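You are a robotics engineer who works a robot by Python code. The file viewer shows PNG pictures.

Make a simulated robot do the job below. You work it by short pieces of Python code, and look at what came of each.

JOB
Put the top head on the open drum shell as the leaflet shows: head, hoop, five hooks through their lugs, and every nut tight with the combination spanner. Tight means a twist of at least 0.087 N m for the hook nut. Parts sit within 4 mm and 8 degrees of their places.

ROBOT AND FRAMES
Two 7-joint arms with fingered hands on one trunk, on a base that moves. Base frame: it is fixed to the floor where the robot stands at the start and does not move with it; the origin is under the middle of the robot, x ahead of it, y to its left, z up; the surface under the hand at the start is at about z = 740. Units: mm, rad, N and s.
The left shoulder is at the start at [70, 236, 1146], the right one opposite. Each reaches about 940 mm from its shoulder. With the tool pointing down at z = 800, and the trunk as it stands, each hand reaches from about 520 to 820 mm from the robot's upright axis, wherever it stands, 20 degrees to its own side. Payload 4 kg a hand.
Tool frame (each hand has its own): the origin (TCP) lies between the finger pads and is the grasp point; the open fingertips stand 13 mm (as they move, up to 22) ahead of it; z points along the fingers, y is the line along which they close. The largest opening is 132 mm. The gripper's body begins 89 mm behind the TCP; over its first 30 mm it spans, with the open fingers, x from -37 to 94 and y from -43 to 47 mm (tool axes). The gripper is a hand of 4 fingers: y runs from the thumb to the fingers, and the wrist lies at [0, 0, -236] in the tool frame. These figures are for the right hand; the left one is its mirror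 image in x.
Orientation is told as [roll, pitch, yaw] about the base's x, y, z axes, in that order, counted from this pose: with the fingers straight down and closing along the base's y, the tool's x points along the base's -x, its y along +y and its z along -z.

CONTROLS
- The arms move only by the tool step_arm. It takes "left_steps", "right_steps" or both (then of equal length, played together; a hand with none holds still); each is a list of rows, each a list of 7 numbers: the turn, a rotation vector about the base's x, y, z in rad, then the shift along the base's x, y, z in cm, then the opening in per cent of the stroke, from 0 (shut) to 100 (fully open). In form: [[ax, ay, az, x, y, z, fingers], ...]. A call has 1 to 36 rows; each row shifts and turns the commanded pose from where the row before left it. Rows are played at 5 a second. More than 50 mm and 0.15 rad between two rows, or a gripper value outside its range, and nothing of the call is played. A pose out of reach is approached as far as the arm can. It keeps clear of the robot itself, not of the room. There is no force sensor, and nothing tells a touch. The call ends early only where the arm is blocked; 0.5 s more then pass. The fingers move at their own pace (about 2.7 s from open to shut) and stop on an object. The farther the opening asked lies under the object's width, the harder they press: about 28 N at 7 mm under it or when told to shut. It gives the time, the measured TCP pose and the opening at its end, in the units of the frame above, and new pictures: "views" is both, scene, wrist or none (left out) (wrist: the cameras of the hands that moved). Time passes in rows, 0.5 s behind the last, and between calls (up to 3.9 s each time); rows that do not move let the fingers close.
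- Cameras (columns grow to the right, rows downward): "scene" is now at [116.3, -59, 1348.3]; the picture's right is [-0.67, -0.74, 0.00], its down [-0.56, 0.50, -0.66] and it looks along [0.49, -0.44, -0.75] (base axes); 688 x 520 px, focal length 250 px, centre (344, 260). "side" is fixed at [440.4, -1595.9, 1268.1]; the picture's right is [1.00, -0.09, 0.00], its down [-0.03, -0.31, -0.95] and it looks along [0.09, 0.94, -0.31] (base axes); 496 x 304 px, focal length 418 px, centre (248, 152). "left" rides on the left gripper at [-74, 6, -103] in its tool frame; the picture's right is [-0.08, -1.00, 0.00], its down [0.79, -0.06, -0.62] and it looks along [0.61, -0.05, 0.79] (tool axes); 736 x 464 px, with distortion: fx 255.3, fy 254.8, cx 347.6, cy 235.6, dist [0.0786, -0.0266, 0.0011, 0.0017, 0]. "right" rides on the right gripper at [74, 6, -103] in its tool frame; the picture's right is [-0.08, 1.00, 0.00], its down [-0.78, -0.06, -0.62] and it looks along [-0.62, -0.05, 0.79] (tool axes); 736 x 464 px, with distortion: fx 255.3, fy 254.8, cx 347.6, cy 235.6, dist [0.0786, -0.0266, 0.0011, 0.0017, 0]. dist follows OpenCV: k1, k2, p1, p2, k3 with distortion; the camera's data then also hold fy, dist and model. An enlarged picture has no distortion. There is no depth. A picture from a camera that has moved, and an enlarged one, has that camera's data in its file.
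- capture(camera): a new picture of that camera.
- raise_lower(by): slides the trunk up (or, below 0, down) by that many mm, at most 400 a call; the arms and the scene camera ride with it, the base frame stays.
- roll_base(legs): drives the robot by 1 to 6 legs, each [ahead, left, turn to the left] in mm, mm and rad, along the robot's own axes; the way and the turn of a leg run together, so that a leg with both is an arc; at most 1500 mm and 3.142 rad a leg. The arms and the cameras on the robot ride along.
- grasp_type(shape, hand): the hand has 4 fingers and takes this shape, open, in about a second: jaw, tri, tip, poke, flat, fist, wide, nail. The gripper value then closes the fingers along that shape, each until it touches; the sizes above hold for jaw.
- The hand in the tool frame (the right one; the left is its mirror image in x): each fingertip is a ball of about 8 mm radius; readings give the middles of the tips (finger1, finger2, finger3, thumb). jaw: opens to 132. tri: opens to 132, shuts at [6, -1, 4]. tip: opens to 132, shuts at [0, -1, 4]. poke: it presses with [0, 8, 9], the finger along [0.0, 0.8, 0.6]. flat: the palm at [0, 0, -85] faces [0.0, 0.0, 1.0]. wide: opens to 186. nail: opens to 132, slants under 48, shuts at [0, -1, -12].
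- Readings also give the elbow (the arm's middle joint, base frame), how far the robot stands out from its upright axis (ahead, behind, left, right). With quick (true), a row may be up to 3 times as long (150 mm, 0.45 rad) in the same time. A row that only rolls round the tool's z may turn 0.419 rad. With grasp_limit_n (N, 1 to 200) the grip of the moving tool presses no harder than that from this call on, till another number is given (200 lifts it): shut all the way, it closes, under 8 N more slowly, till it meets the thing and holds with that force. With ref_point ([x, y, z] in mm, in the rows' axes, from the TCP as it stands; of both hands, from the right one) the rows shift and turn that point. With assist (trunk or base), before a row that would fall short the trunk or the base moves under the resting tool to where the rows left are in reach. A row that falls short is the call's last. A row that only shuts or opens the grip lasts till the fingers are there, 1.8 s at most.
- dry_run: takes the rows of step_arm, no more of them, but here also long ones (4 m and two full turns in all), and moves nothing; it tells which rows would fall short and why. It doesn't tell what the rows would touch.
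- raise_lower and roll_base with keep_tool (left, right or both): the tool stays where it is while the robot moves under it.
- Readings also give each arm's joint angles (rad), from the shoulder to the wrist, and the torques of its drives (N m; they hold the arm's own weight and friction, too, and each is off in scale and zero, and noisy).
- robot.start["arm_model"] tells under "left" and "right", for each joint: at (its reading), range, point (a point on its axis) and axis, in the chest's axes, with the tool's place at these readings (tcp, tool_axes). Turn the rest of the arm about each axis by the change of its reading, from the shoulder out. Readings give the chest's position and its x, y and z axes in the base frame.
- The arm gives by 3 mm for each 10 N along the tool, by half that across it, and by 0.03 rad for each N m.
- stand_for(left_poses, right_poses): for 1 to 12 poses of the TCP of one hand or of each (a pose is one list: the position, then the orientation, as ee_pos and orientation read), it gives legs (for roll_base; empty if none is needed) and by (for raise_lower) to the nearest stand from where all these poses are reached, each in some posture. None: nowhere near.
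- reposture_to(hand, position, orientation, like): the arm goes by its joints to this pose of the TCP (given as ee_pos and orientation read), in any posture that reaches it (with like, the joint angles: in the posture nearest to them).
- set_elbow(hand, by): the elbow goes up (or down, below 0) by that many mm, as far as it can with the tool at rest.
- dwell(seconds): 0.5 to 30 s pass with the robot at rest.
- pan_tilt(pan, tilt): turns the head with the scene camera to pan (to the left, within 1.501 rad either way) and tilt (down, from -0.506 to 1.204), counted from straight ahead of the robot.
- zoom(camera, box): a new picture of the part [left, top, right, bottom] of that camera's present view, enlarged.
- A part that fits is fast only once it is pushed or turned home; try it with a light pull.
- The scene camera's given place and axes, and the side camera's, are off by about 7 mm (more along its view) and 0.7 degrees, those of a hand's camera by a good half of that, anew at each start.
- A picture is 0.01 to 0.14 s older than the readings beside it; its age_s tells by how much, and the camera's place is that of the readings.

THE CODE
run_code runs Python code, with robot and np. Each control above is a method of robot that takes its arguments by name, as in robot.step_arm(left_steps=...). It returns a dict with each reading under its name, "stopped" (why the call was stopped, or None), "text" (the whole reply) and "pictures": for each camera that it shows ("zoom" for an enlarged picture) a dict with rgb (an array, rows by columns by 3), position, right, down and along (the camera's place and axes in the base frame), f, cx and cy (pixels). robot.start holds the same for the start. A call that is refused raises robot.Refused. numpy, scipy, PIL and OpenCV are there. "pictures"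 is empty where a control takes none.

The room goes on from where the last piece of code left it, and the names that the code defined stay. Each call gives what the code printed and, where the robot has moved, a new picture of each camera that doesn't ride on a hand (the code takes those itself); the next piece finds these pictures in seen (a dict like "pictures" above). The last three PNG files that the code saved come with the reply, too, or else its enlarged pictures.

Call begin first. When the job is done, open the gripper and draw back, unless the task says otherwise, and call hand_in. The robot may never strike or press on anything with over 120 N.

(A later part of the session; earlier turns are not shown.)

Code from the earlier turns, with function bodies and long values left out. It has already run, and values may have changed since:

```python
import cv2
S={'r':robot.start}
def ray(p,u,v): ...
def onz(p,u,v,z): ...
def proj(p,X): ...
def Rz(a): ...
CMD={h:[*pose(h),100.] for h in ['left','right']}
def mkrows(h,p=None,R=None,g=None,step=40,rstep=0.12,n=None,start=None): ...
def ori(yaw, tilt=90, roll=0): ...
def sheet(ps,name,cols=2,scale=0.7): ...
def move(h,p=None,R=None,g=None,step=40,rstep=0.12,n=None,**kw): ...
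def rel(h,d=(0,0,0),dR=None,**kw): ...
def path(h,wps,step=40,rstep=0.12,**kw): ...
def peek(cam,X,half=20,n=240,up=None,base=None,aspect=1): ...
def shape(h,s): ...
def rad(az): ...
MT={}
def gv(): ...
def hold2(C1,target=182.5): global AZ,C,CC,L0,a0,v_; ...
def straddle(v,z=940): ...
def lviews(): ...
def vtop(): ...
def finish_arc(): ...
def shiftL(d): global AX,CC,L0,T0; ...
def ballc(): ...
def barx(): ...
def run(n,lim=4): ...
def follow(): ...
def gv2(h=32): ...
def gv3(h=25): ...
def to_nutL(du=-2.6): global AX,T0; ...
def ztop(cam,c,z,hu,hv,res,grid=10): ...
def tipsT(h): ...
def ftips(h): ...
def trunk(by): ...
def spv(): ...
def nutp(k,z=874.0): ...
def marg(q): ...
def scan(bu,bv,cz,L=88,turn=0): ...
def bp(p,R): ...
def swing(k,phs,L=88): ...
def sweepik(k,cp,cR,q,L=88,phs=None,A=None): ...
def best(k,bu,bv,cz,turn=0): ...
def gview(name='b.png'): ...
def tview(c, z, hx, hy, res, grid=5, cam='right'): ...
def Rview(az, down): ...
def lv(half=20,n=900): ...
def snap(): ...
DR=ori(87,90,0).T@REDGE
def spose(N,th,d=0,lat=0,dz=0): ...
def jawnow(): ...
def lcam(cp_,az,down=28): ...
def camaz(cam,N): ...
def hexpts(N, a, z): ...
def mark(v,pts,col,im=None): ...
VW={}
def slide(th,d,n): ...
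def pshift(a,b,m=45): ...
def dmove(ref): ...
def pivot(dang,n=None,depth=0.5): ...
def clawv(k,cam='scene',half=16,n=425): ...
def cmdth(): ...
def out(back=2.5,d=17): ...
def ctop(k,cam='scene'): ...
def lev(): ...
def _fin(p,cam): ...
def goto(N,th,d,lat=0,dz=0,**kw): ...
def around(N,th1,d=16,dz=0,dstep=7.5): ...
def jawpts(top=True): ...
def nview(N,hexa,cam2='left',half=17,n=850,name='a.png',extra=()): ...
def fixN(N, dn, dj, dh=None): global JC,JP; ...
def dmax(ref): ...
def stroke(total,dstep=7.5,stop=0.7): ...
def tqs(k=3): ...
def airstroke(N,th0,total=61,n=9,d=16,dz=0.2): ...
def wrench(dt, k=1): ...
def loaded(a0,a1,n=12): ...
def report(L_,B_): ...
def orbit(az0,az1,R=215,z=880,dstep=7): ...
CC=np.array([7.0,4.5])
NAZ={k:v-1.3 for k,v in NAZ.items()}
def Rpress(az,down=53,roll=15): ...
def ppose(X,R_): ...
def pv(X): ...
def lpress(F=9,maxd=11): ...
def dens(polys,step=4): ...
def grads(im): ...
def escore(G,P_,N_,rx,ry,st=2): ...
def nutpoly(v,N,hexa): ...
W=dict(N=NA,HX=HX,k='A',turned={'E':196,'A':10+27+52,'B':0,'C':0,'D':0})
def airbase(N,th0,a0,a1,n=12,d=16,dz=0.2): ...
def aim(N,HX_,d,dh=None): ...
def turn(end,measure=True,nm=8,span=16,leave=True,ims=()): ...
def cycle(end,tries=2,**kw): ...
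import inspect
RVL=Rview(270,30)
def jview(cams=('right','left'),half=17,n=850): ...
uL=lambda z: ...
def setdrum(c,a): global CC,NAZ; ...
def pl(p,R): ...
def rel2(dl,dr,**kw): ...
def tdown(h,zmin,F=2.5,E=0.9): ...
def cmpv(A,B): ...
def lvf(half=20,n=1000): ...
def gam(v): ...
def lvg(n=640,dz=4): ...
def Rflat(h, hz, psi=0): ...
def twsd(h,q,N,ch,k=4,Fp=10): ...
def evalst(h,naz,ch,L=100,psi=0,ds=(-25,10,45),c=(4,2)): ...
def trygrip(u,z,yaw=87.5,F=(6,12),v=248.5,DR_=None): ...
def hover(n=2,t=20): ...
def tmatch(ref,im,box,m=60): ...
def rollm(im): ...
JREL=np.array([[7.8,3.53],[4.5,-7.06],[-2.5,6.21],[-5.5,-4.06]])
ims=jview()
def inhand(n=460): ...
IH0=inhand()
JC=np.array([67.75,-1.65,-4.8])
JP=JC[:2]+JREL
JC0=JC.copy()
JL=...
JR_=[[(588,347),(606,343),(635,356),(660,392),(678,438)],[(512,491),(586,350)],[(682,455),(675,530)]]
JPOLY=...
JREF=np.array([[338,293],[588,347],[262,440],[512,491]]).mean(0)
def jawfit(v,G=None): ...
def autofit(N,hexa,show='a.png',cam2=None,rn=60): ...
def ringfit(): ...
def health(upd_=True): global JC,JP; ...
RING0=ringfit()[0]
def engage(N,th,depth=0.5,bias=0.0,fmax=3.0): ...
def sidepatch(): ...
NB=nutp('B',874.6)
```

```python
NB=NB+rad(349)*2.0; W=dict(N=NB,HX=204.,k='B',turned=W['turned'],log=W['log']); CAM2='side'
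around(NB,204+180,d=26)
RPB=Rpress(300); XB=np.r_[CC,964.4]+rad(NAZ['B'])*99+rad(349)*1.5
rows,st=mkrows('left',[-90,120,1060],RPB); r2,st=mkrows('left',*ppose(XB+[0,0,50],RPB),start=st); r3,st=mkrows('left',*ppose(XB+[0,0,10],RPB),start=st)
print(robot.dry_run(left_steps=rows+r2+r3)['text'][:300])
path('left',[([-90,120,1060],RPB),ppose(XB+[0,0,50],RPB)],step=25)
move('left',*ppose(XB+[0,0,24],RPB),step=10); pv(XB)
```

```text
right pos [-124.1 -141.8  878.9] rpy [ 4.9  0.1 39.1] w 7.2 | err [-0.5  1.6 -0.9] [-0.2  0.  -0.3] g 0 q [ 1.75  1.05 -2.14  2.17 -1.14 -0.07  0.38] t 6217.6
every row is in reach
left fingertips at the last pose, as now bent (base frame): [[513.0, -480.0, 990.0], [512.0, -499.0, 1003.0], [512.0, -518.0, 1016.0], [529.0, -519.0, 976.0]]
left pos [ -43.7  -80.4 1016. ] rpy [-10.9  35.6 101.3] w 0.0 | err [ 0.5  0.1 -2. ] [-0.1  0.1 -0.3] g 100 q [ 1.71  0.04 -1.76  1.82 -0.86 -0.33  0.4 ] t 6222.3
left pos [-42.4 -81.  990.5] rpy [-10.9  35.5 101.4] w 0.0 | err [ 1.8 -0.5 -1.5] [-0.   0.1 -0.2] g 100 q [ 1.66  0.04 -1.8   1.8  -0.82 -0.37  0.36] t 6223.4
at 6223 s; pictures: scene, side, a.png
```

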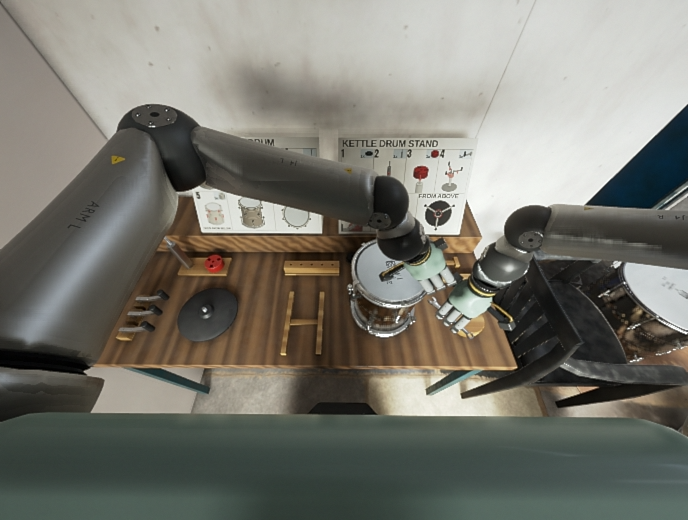

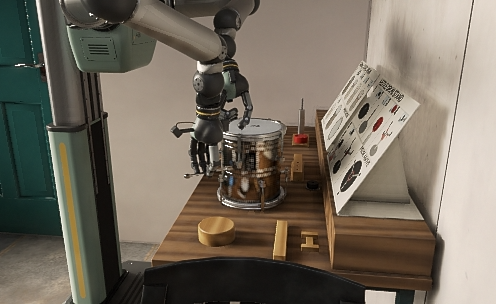

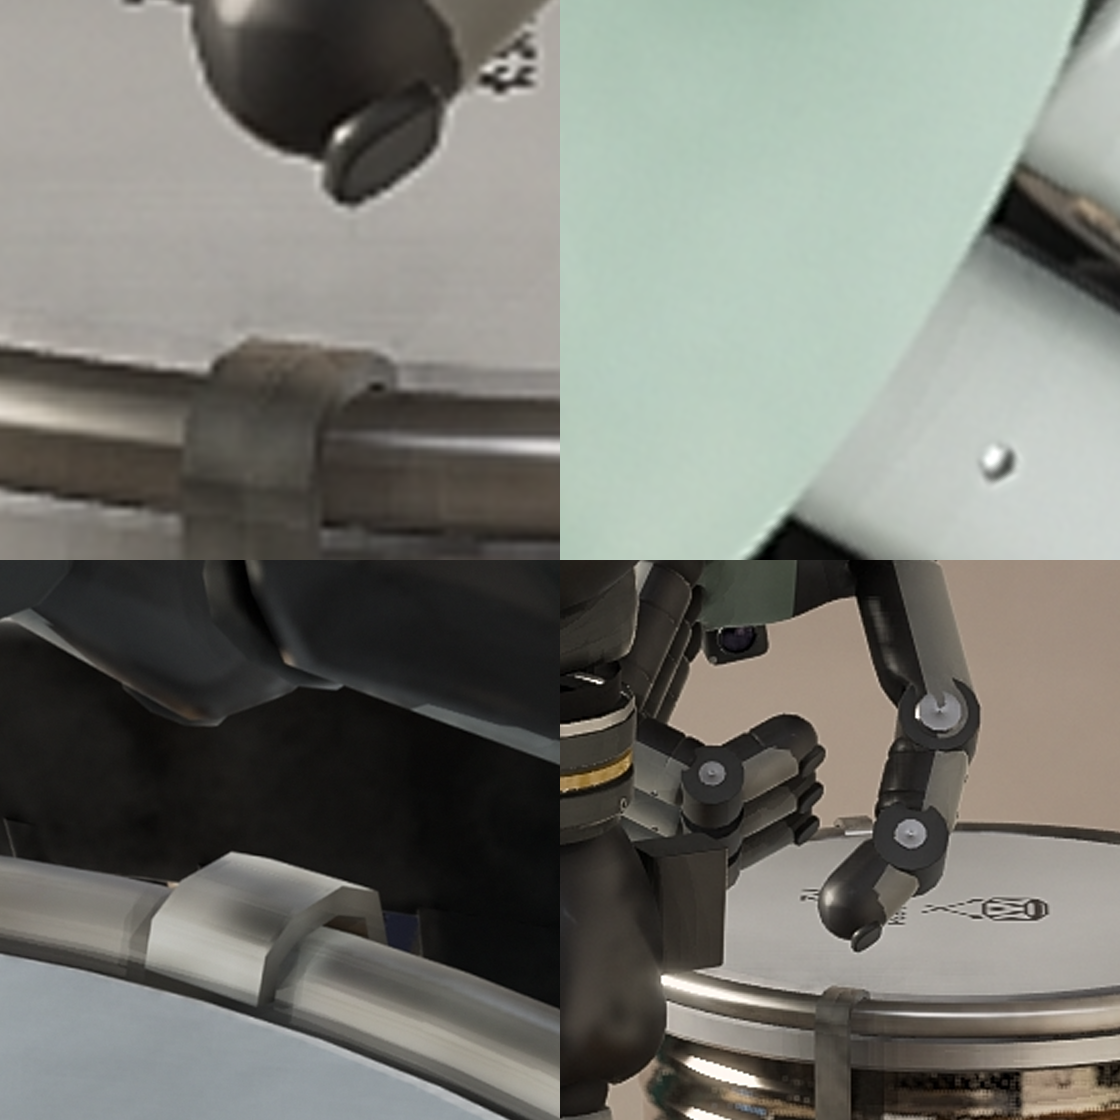

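```python
NAIL=CMD['left'][1].T@(XB+[2.9,4.0,8.5]-CMD['left'][0]); print(NAIL)
RPB=Rpress(268); move('left',XB+[0,0,12]-RPB@NAIL,RPB,step=10,rstep=0.08)
rows=[];st=CMD['right']
for a_,d_ in ((204,0),(234,0),(266,0),(284,0)):
    rr,st=mkrows('right',*spose(NB,a_+180,d_),start=st); rows+=rr
print(robot.dry_run(right_steps=rows)['text'][:300]); pv(XB)
```

```text
[-11.432   1.473  15.267]
left pos [-47.3 -82.5 994.8] rpy [-10.7  35.4  69.8] w 0.0 | err [-0.   1.1 -0.7] [0.2 0.2 0.2] g 100 q [ 1.69  0.09 -1.85  1.65 -0.64  0.1  -0.24] t 6225.0
every row is in reach
right fingertips at the last pose, as now bent (base frame): [[538.0, -615.0, 875.0], [531.0, -593.0, 875.0], [524.0, -571.0, 875.0], [554.0, -586.0, 875.0]]
at 6225 s; pictures: scene, side, a.png
```

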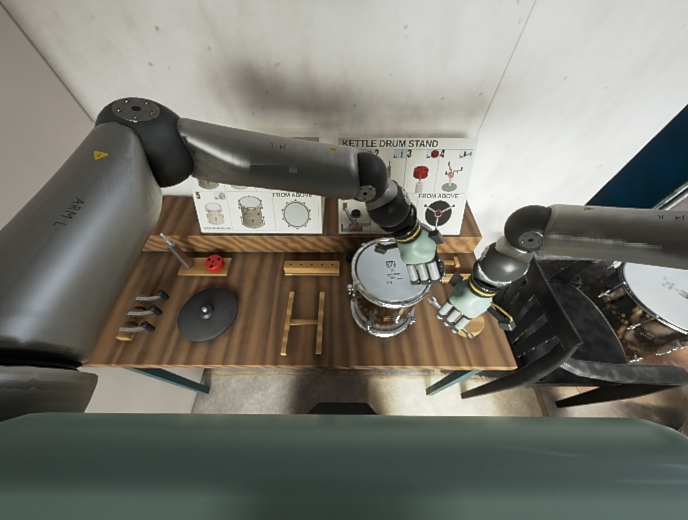

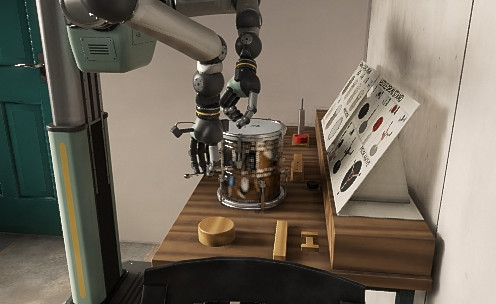

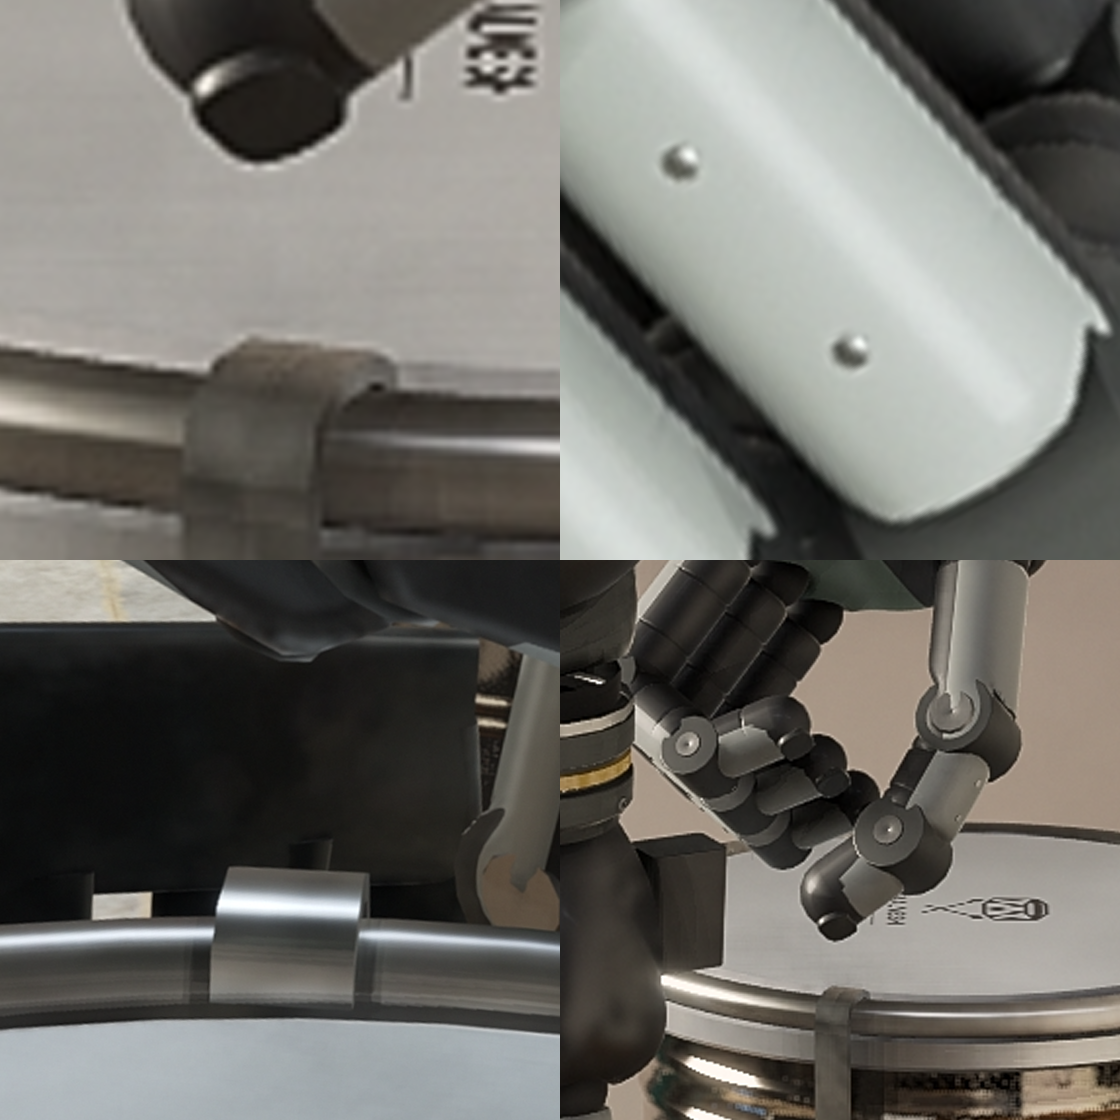

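```python
rel('left',[1.0,4.3,-10.5],step=4); pv(XB)
```

```text
left pos [-45.6 -79.  983.6] rpy [-10.7  35.4  69.9] w 0.0 | err [ 0.6  0.4 -1.4] [0.3 0.2 0.3] g 100 q [ 1.67  0.09 -1.87  1.65 -0.63  0.09 -0.26] t 6225.9
at 6226 s; pictures: scene, side, a.png
```

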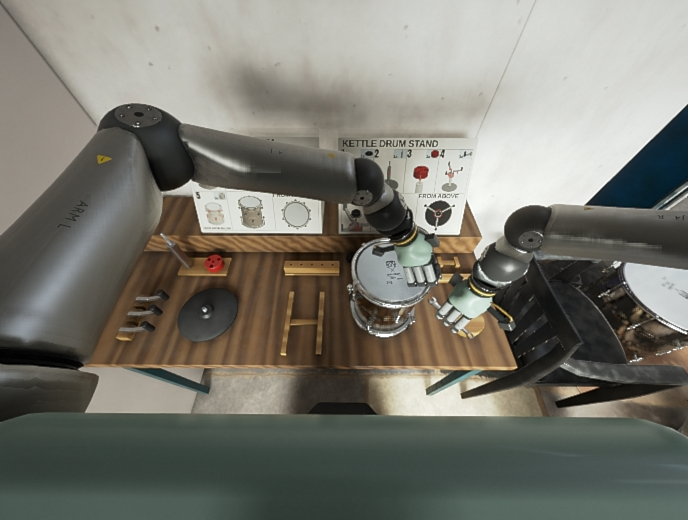

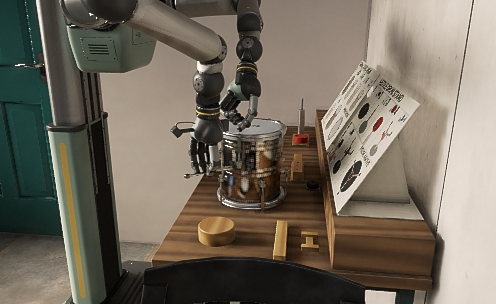

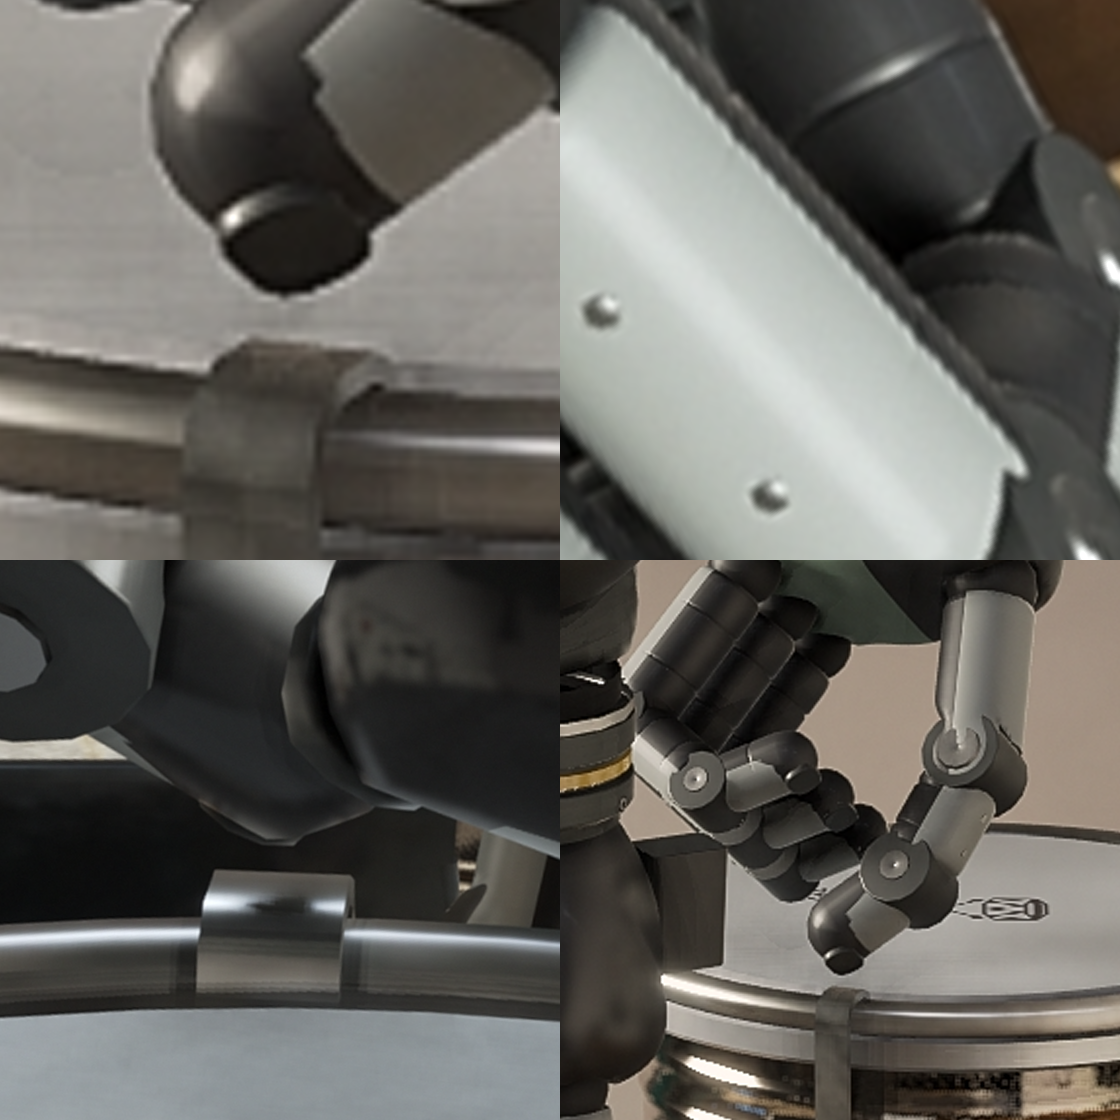

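```python
rel('left',[0.3,-0.8,-2],n=1,q=True); lpress(10,10)
health()
N_,f,ok=aim(W['N'],W['HX'],17)
ims=[cv2.resize(f['im'],(640,640))]
N_,f,ok=aim(N_,W['HX'],14); ims+=[cv2.resize(f['im'],(640,640))]+nview(N_,W['HX'],cam2='side',n=640,name=None)+[peek('side',XB+[0,0,4],18,640),peek('side',XB+[-30,0,20],80,640)]
sheet(ims,'a.png',3,1)
```

```text
980.7 f 1.7 | 981.0 f 2.2 | 980.8 f 5.6 | 980.7 f 8.2 | 982.1 f 9.9 | 
GRIP slip -0.2 (r 132 s 1.24) JC [67.5 -2.3 -3.9] roll 0.5 (s 0.86) w 6.5
fit jaw (-8, 10) 0.93/0.37 roll 6.0 nut (-14, -14) 1.56/0.31 da 3
dN [0.4 1.1 0. ] dJ [-0.   0.3 -0.5] JC [67.5 -2.  -4.4] -> jaw rel nut [-17.9  -0.5  -0.5]
fit jaw (6, 0) 0.94/0.34 roll 1.2 nut (-4, -10) 1.12/0.33 da 3
dN [0.4 0.6 0. ] dJ [ 0.  -0.2  0. ] JC [67.5 -2.2 -4.4] -> jaw rel nut [-14.6  -0.6   0. ]
jaw rel nut: along -14.6 lat -0.6 dz 0.0  jaw az 204.0 hex 204.0
at 6231 s; pictures: scene, side, a.png
```

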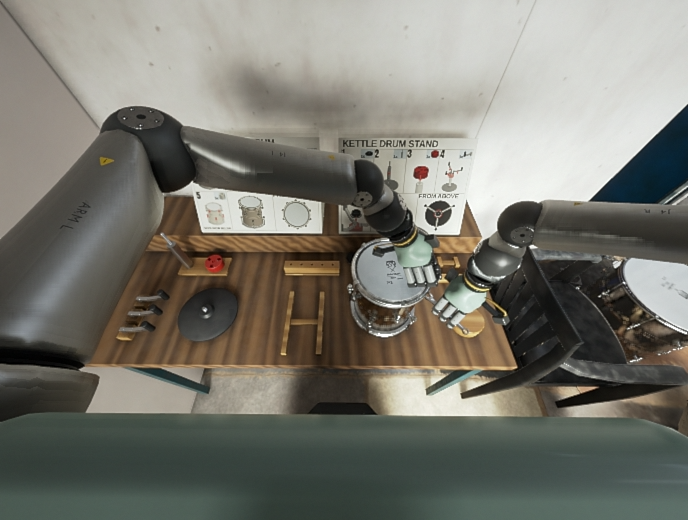

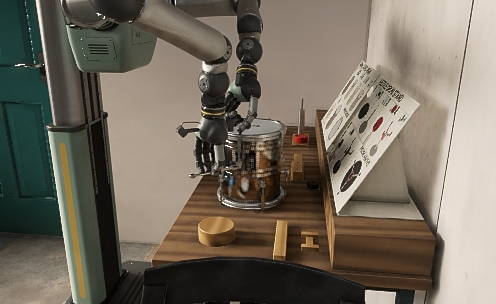

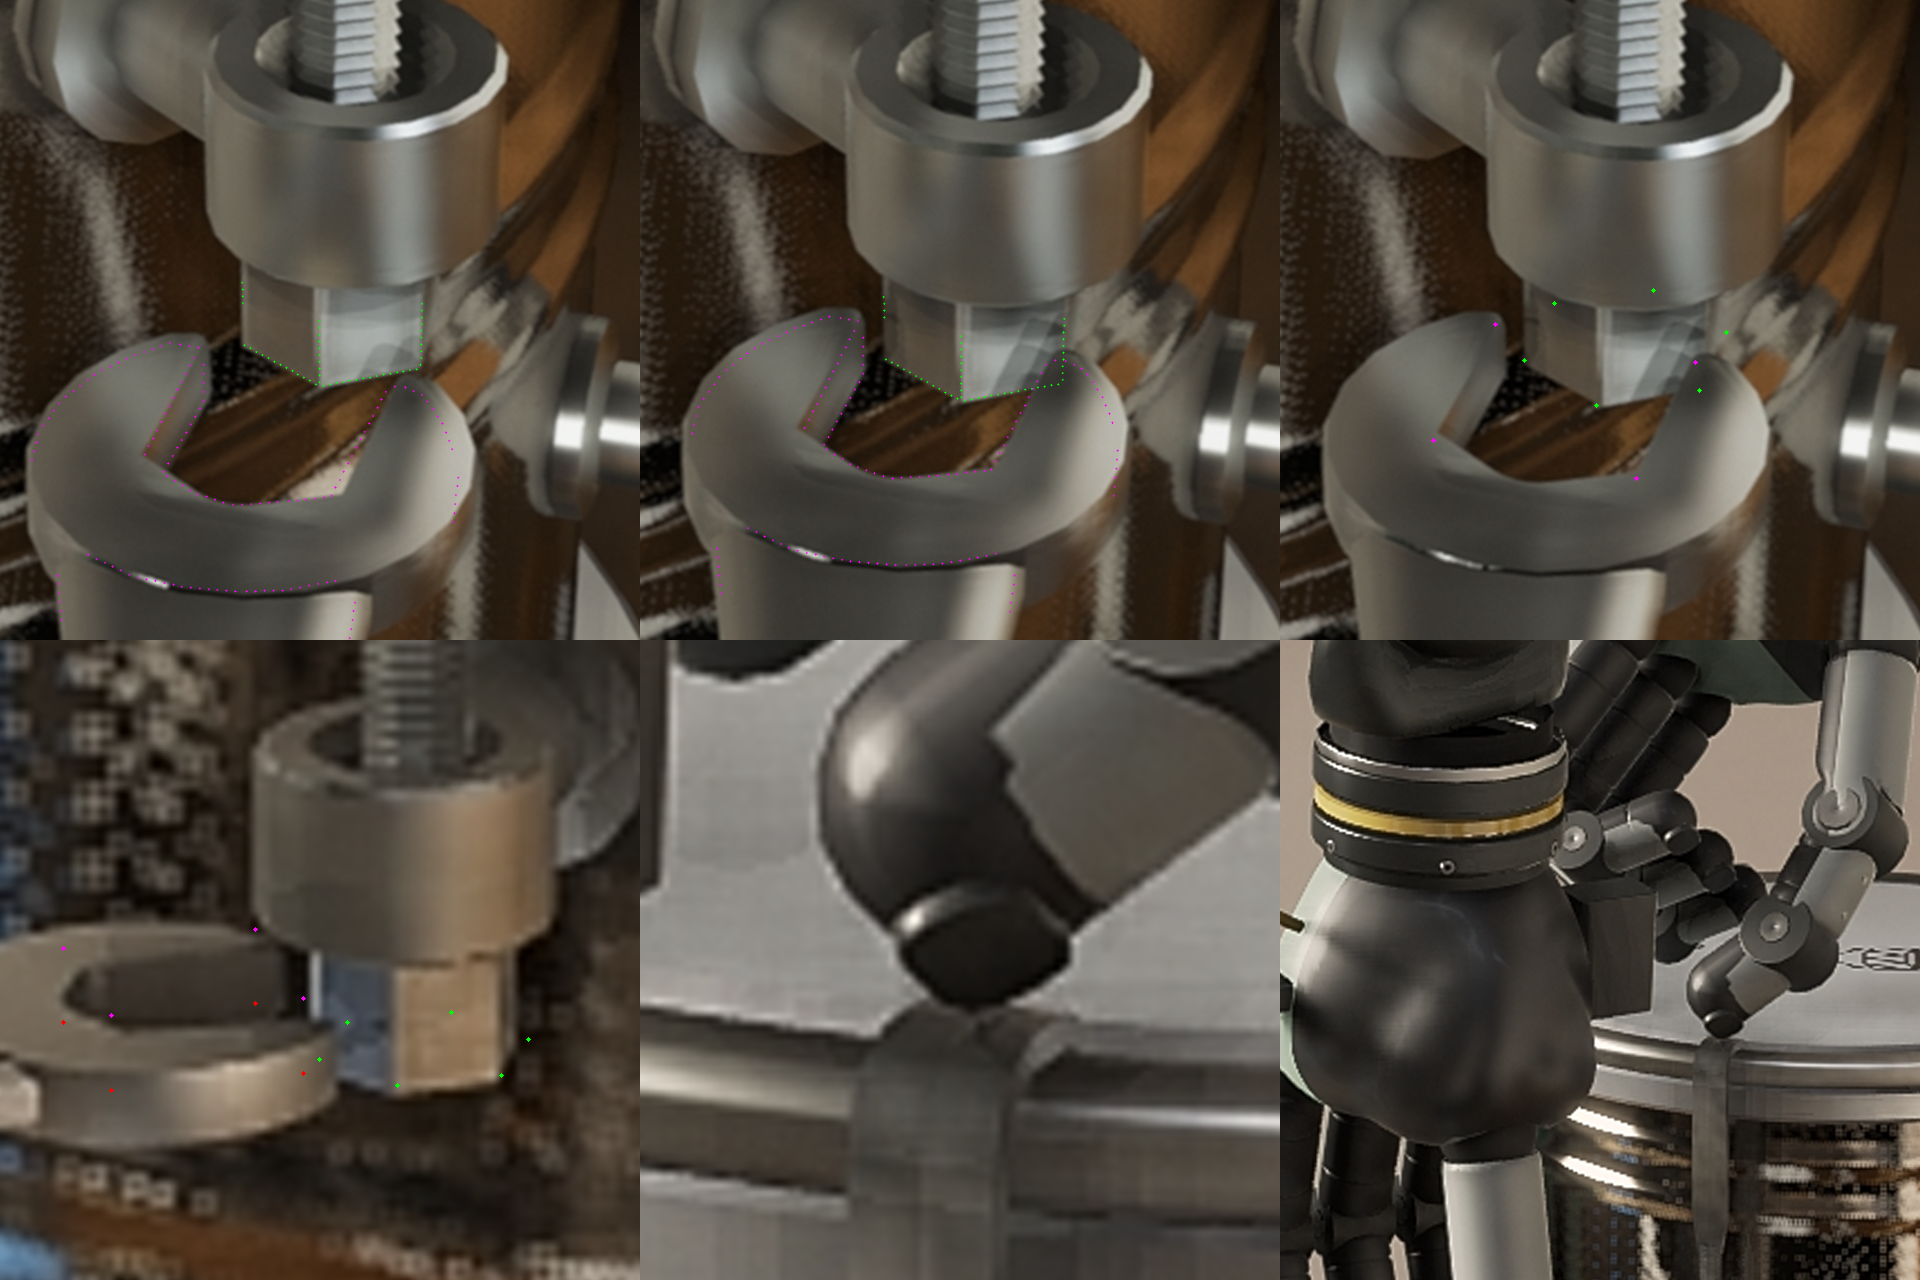

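```python
JREF4=np.array([[346,308],[601,359],[265,456],[524,508]],float)+[-9,-15]
def jawfit(v,G=None):
    G=grads(v['rgb']) if G is None else G; cur=proj(v,jawpts()); M=np.linalg.lstsq(np.c_[JREF4,np.ones(4)],cur,rcond=None)[0]; tf=lambda p:np.c_[np.array(p,float),np.ones(len(p))]@M
    P_,N_=dens([tf(p) for p in JPOLY]); dj,sj,mj=escore(G,P_,N_,70,70)
    dl=escore(G,*dens([tf(p)+dj for p in JL]),4,40,1)[0]; dr=escore(G,*dens([tf(p)+dj for p in JR_]),4,40,1)[0]
    return dj,sj,mj,P_,(dr[1]-dl[1])/6.
W['HX']=207.; N_=N_+[0,0,0.9]+rad(220)*1.3
N_,f,ok=aim(N_,W['HX'],14); N_,f,ok=aim(N_,W['HX'],13); W['N']=N_; print(N_)
ims=[cv2.resize(f['im'],(640,640)),nview(N_,W['HX'],cam2='side',n=640,name=None)[1]]
ok=engage(N_,W['HX']+180); print(ok)
ims+=nview(N_,W['HX'],cam2='side',n=640,name=None)+[peek('side',XB+[0,0,4],18,640),peek('side',XB+[-30,0,20],80,640)]
sheet(ims,'a.png',3,1)
```

```text
fit jaw (4, -10) 1.30/0.38 roll -0.3 nut (4, 8) 1.12/0.32 da 3
dN [-0.3 -0.5  0. ] dJ [ 0.  -0.2  0.5] JC [67.5 -2.4 -3.9] -> jaw rel nut [-13.5   0.2   0.5]
fit jaw (-2, 2) 1.28/0.37 roll 0.0 nut (2, 4) 1.23/0.32 da 0
dN [-0.1 -0.2  0. ] dJ [ 0.   0.1 -0.1] JC [67.5 -2.3 -4. ] -> jaw rel nut [-12.8   0.2  -0.1]
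[-47.239 -90.973 875.5  ]
jaw rel nut: along -12.8 lat 0.2 dz -0.1  jaw az 207.0 hex 207.0
sight 16.8 halfway: push -0.3 side -0.6 drum 6.4
False
jaw rel nut: along -14.0 lat 0.0 dz 0.0  jaw az 207.0 hex 207.0
at 6238 s; pictures: scene, side, a.png
```

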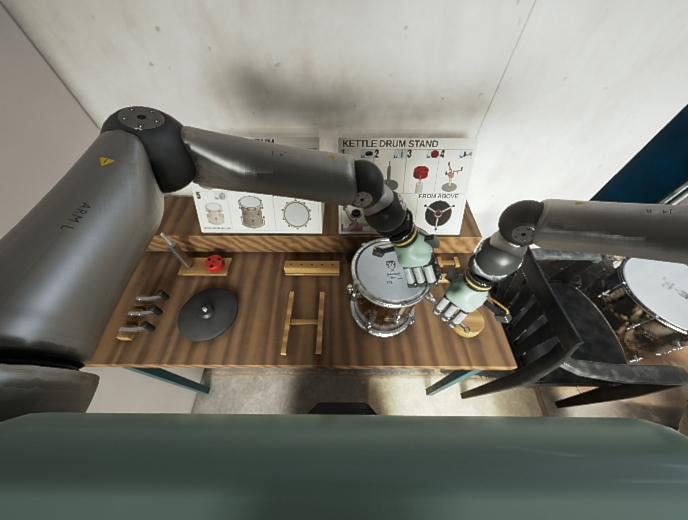

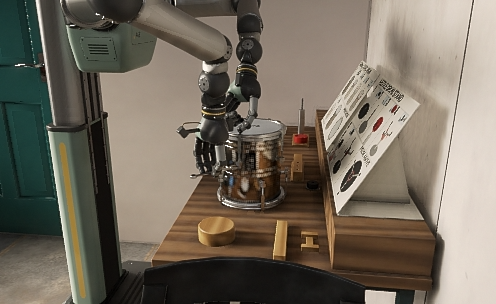

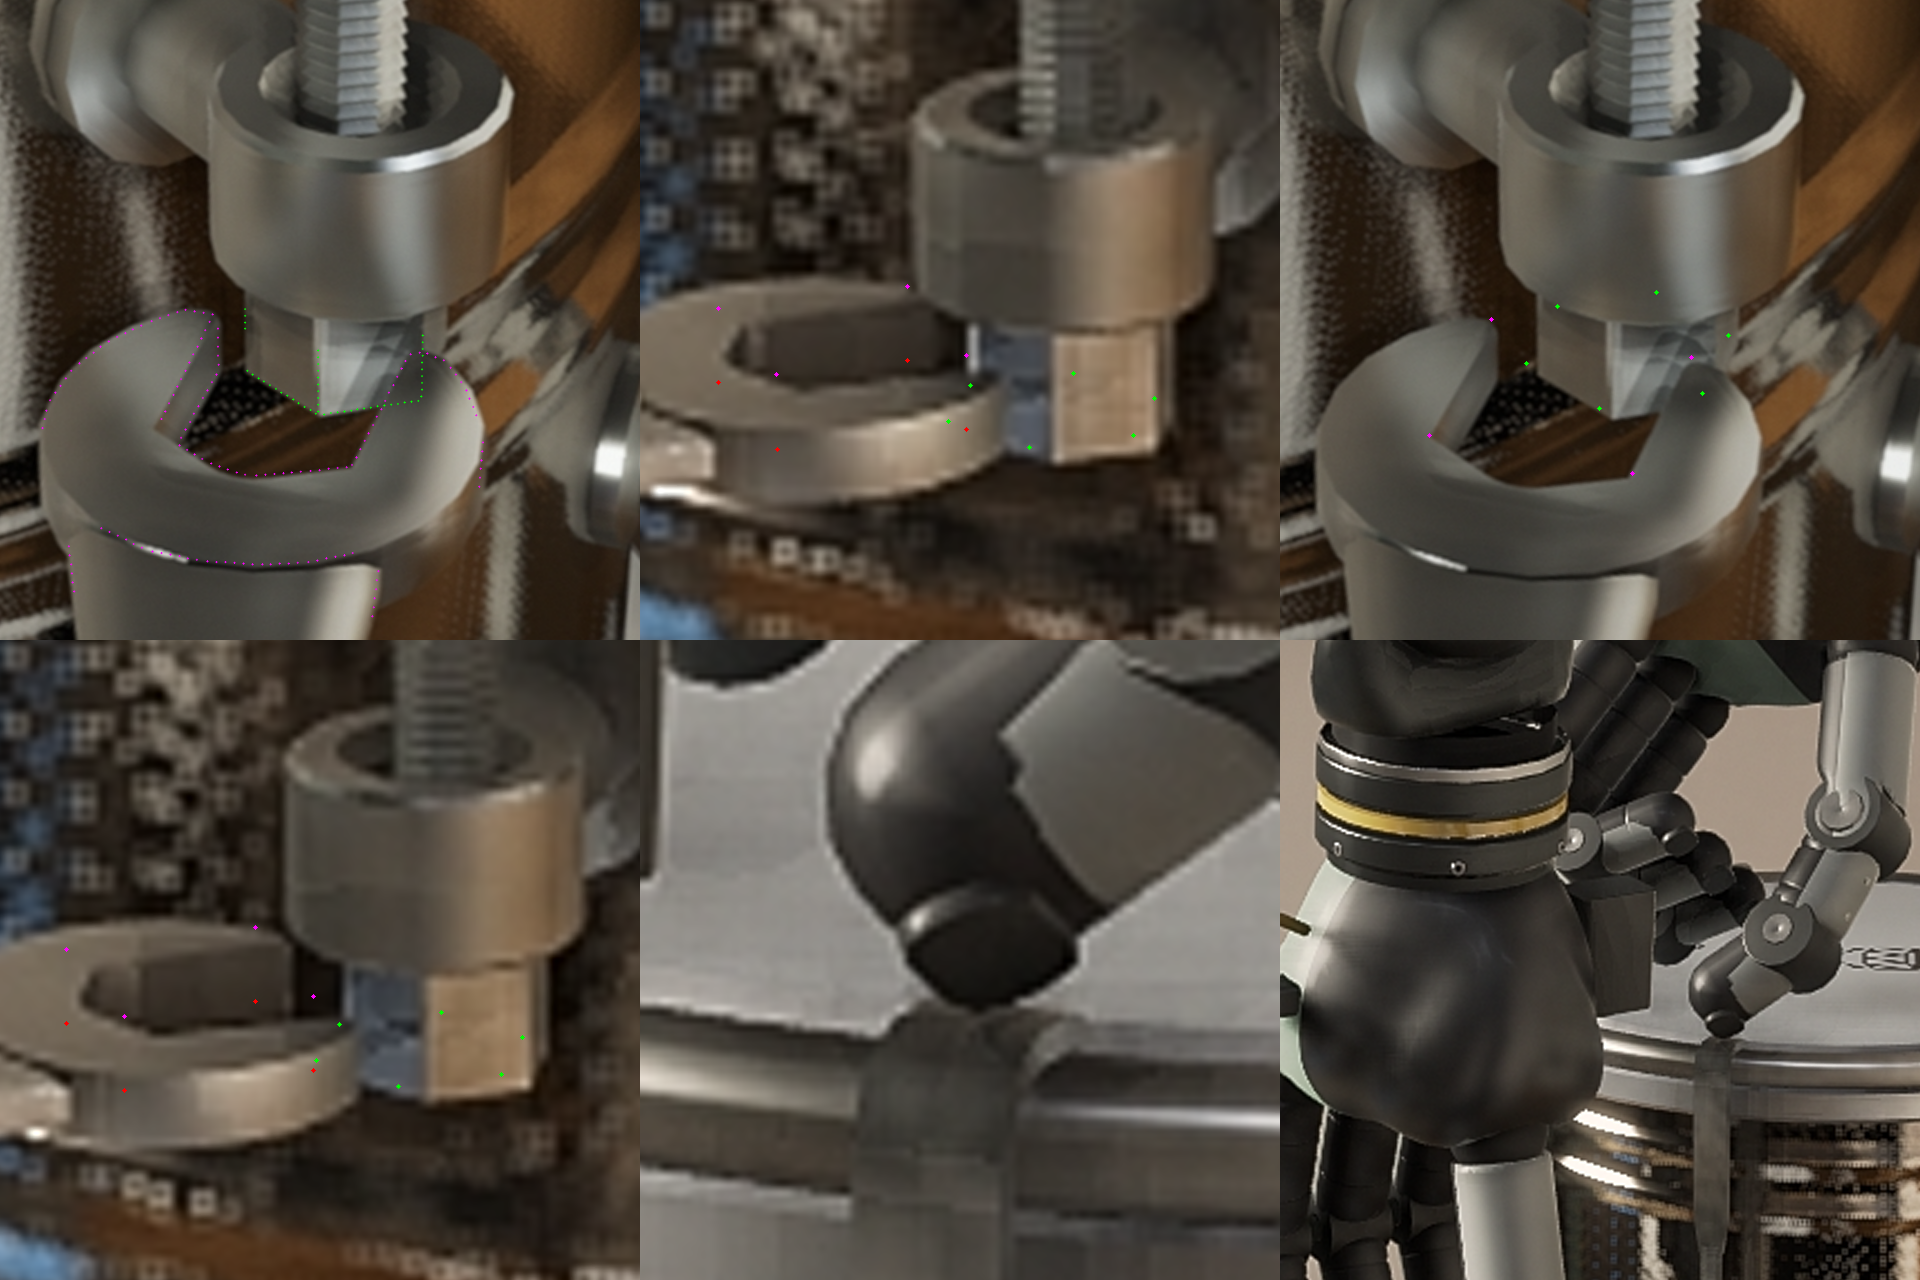

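```python
def sidepatch():
    return [peek('side',np.r_[CC,z_]+rad(a_)*r_,22,220)['rgb'] for a_,r_,z_ in ((NAZ['A']+36,106,765),(NAZ['B']+36,106,765),(NAZ['B']+36,106.3,826))]
def dmax(ref):
    now=sidepatch(); s=[pshift(a,b) for a,b in zip(ref,now)]; m_=sorted([np.hypot(a,b) for a,b,c in s if c>0.85]); return (m_[(len(m_)-1)//2] if m_ else 0),' '.join('(%.1f,%.1f|%.2f)'%q for q in s)
N_,f,ok=aim(W['N'],W['HX'],14); N_,f,ok=aim(N_,W['HX'],13); W['N']=N_; print(N_)
ims=[cv2.resize(f['im'],(640,640))]
ok=engage(N_,W['HX']+180); print(ok)
ims+=nview(N_,W['HX'],cam2='side',n=640,name=None)+[peek('side',XB+[0,0,4],18,640),peek('side',XB+[-30,0,20],80,640),np.hstack(sidepatch()[:2])]
sheet(ims,'a.png',3,1)
```

```text
fit jaw (-2, 6) 1.31/0.37 roll 1.0 nut (20, 16) 1.11/0.34 da 0
dN [-0.2 -1.3  0. ] dJ [-0.   0.1 -0.3] JC [67.5 -2.2 -4.3] -> jaw rel nut [-13.2   1.2  -0.3]
fit jaw (0, -2) 1.33/0.36 roll 0.3 nut (-2, -14) 1.22/0.32 da 0
dN [0.6 0.7 0. ] dJ [ 0.  -0.   0.1] JC [67.5 -2.2 -4.2] -> jaw rel nut [-13.9  -0.3   0.1]
[-46.839 -91.595 875.5  ]
sight 16.2 halfway: push 2.3 side 0.8 drum 0.0
in: push 1.2 side 0.4 drum 0.0
True
jaw rel nut: along -0.5 lat -0.0 dz 0.0  jaw az 207.0 hex 207.0
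at 6245 s; pictures: scene, side, a.png
```

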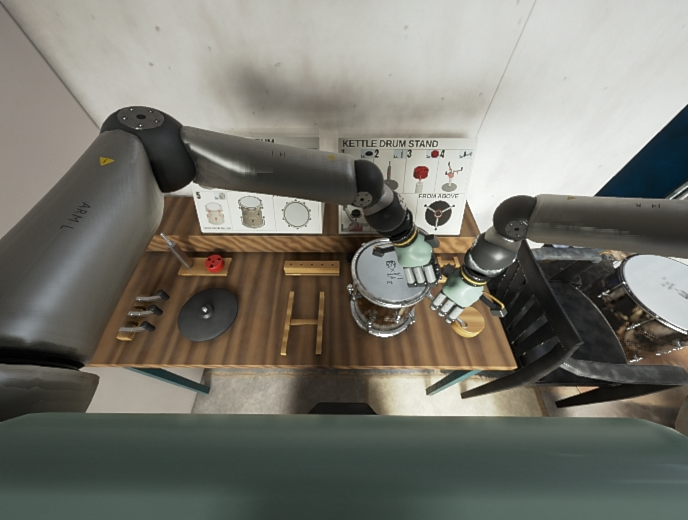

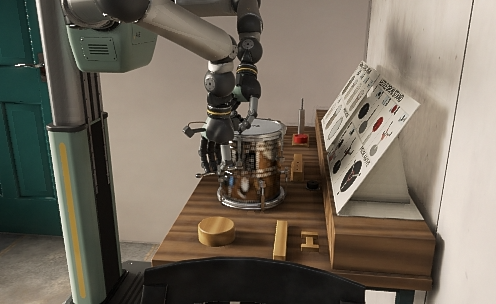

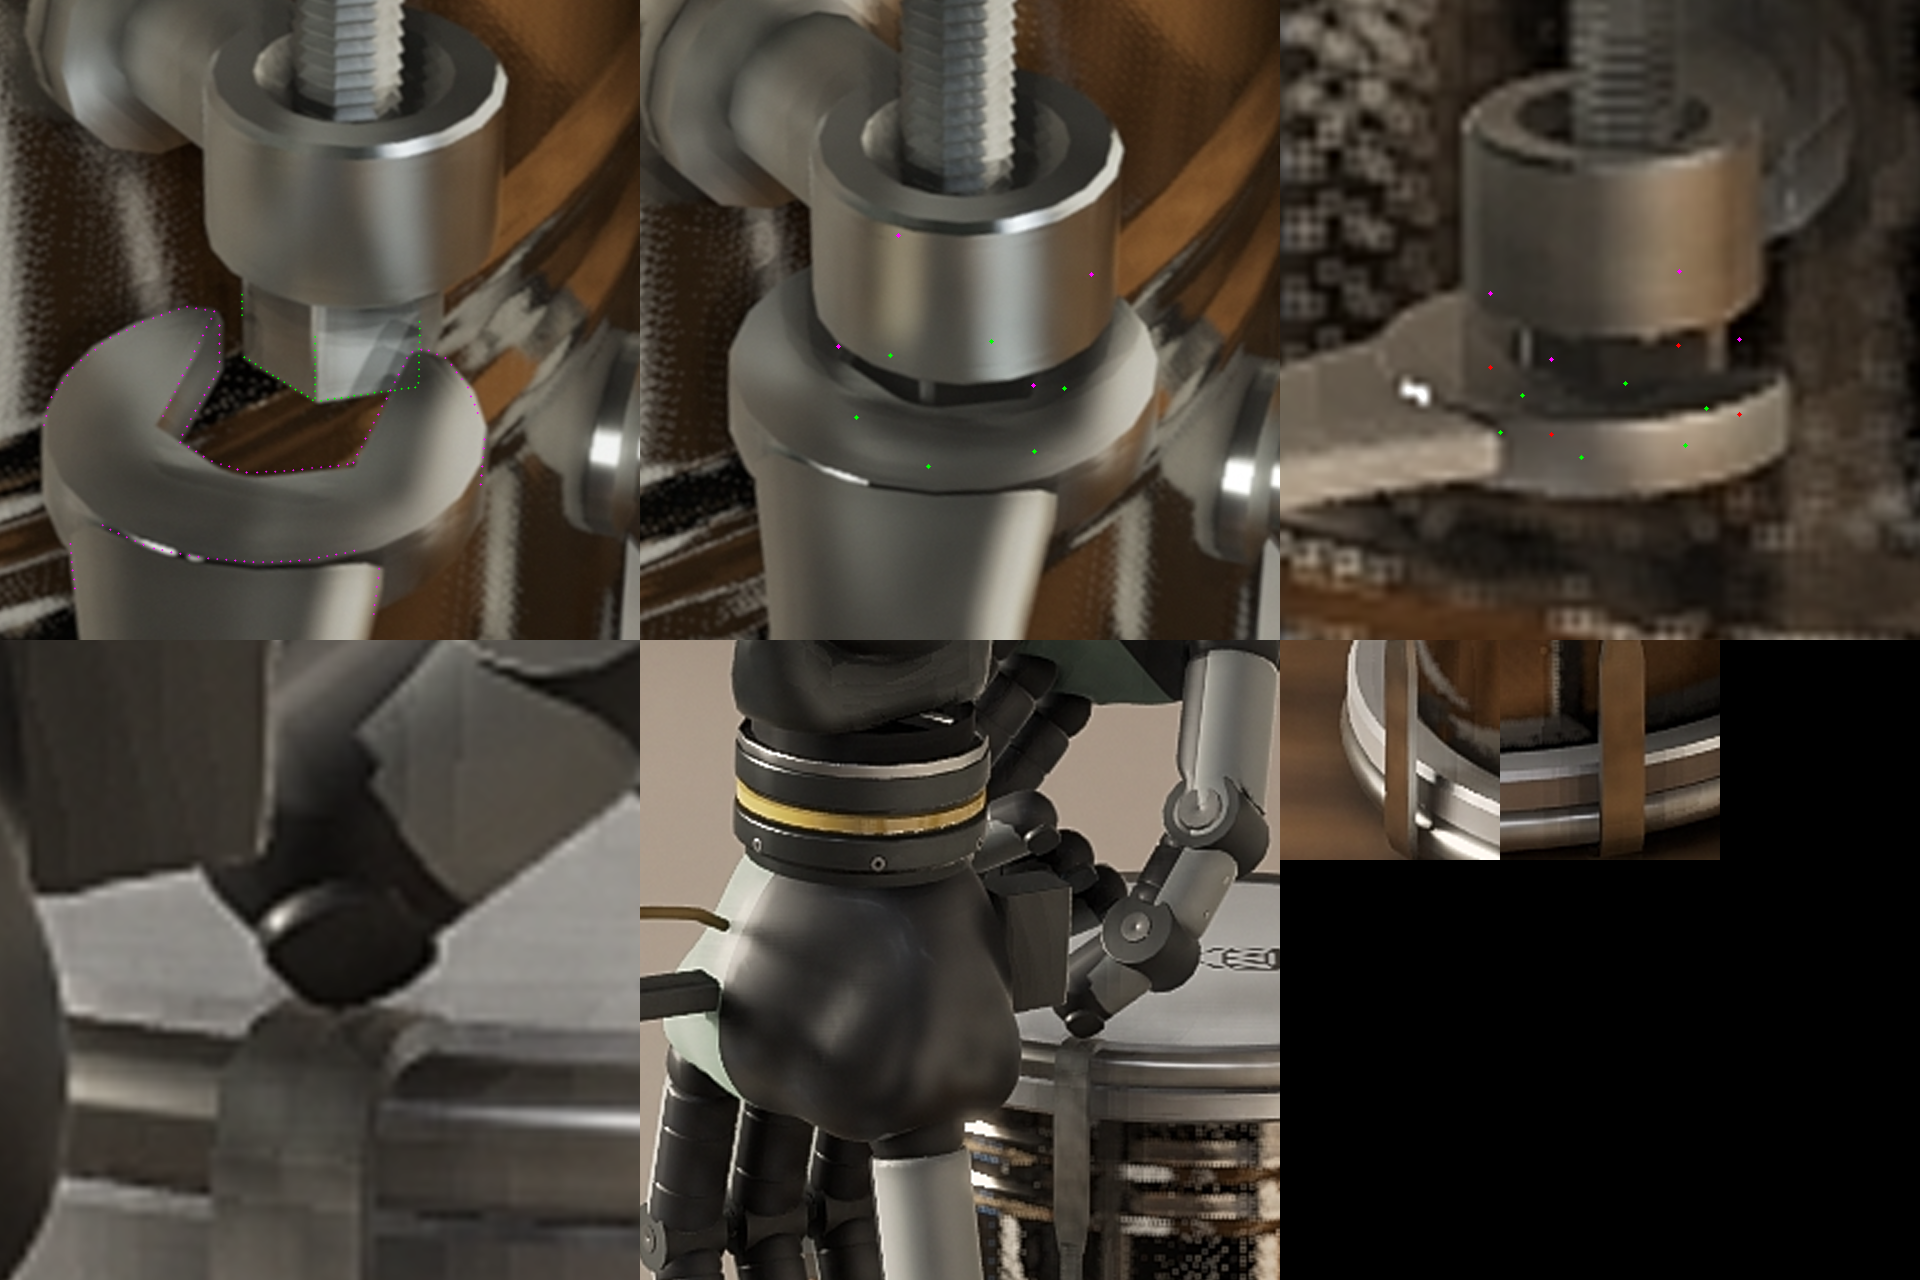

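```python
def clawL(X,n=600): return peek('left',X+[0,0,0],14,n)['rgb']
c0=clawL(XB)
turn(268.5,measure=False,ims=[c0]); health()
sheet([c0,clawL(XB),peek('side',XB+[0,0,2],14,600)],'a.png',3,1)
```

```text
drum (0.0,0.0|1.00) (0.0,0.0|1.00) (0.0,0.0|1.00)
jaw rel nut: along -0.5 lat 0.0 dz 0.0  jaw az 268.5 hex 266.5
{'E': 196, 'A': 206.5, 'B': 60.0, 'C': 0, 'D': 0}
right pos [-110.8 -139.9  878.5] rpy [ 4.8 -0.1 42.2] w 7.0 | err [-0.2  1.9 -1.2] [-0.1 -0.2 -0.2] g 0 q [ 1.73  1.01 -2.12  2.12 -1.14 -0.06  0.32] t 6252.0
GRIP slip -0.3 (r 134 s 1.23) JC [67.5 -1.6 -4.7] roll 0.0 (s 1.01) w 7.0
at 6252 s; pictures: scene, side, b.png, a.png
```

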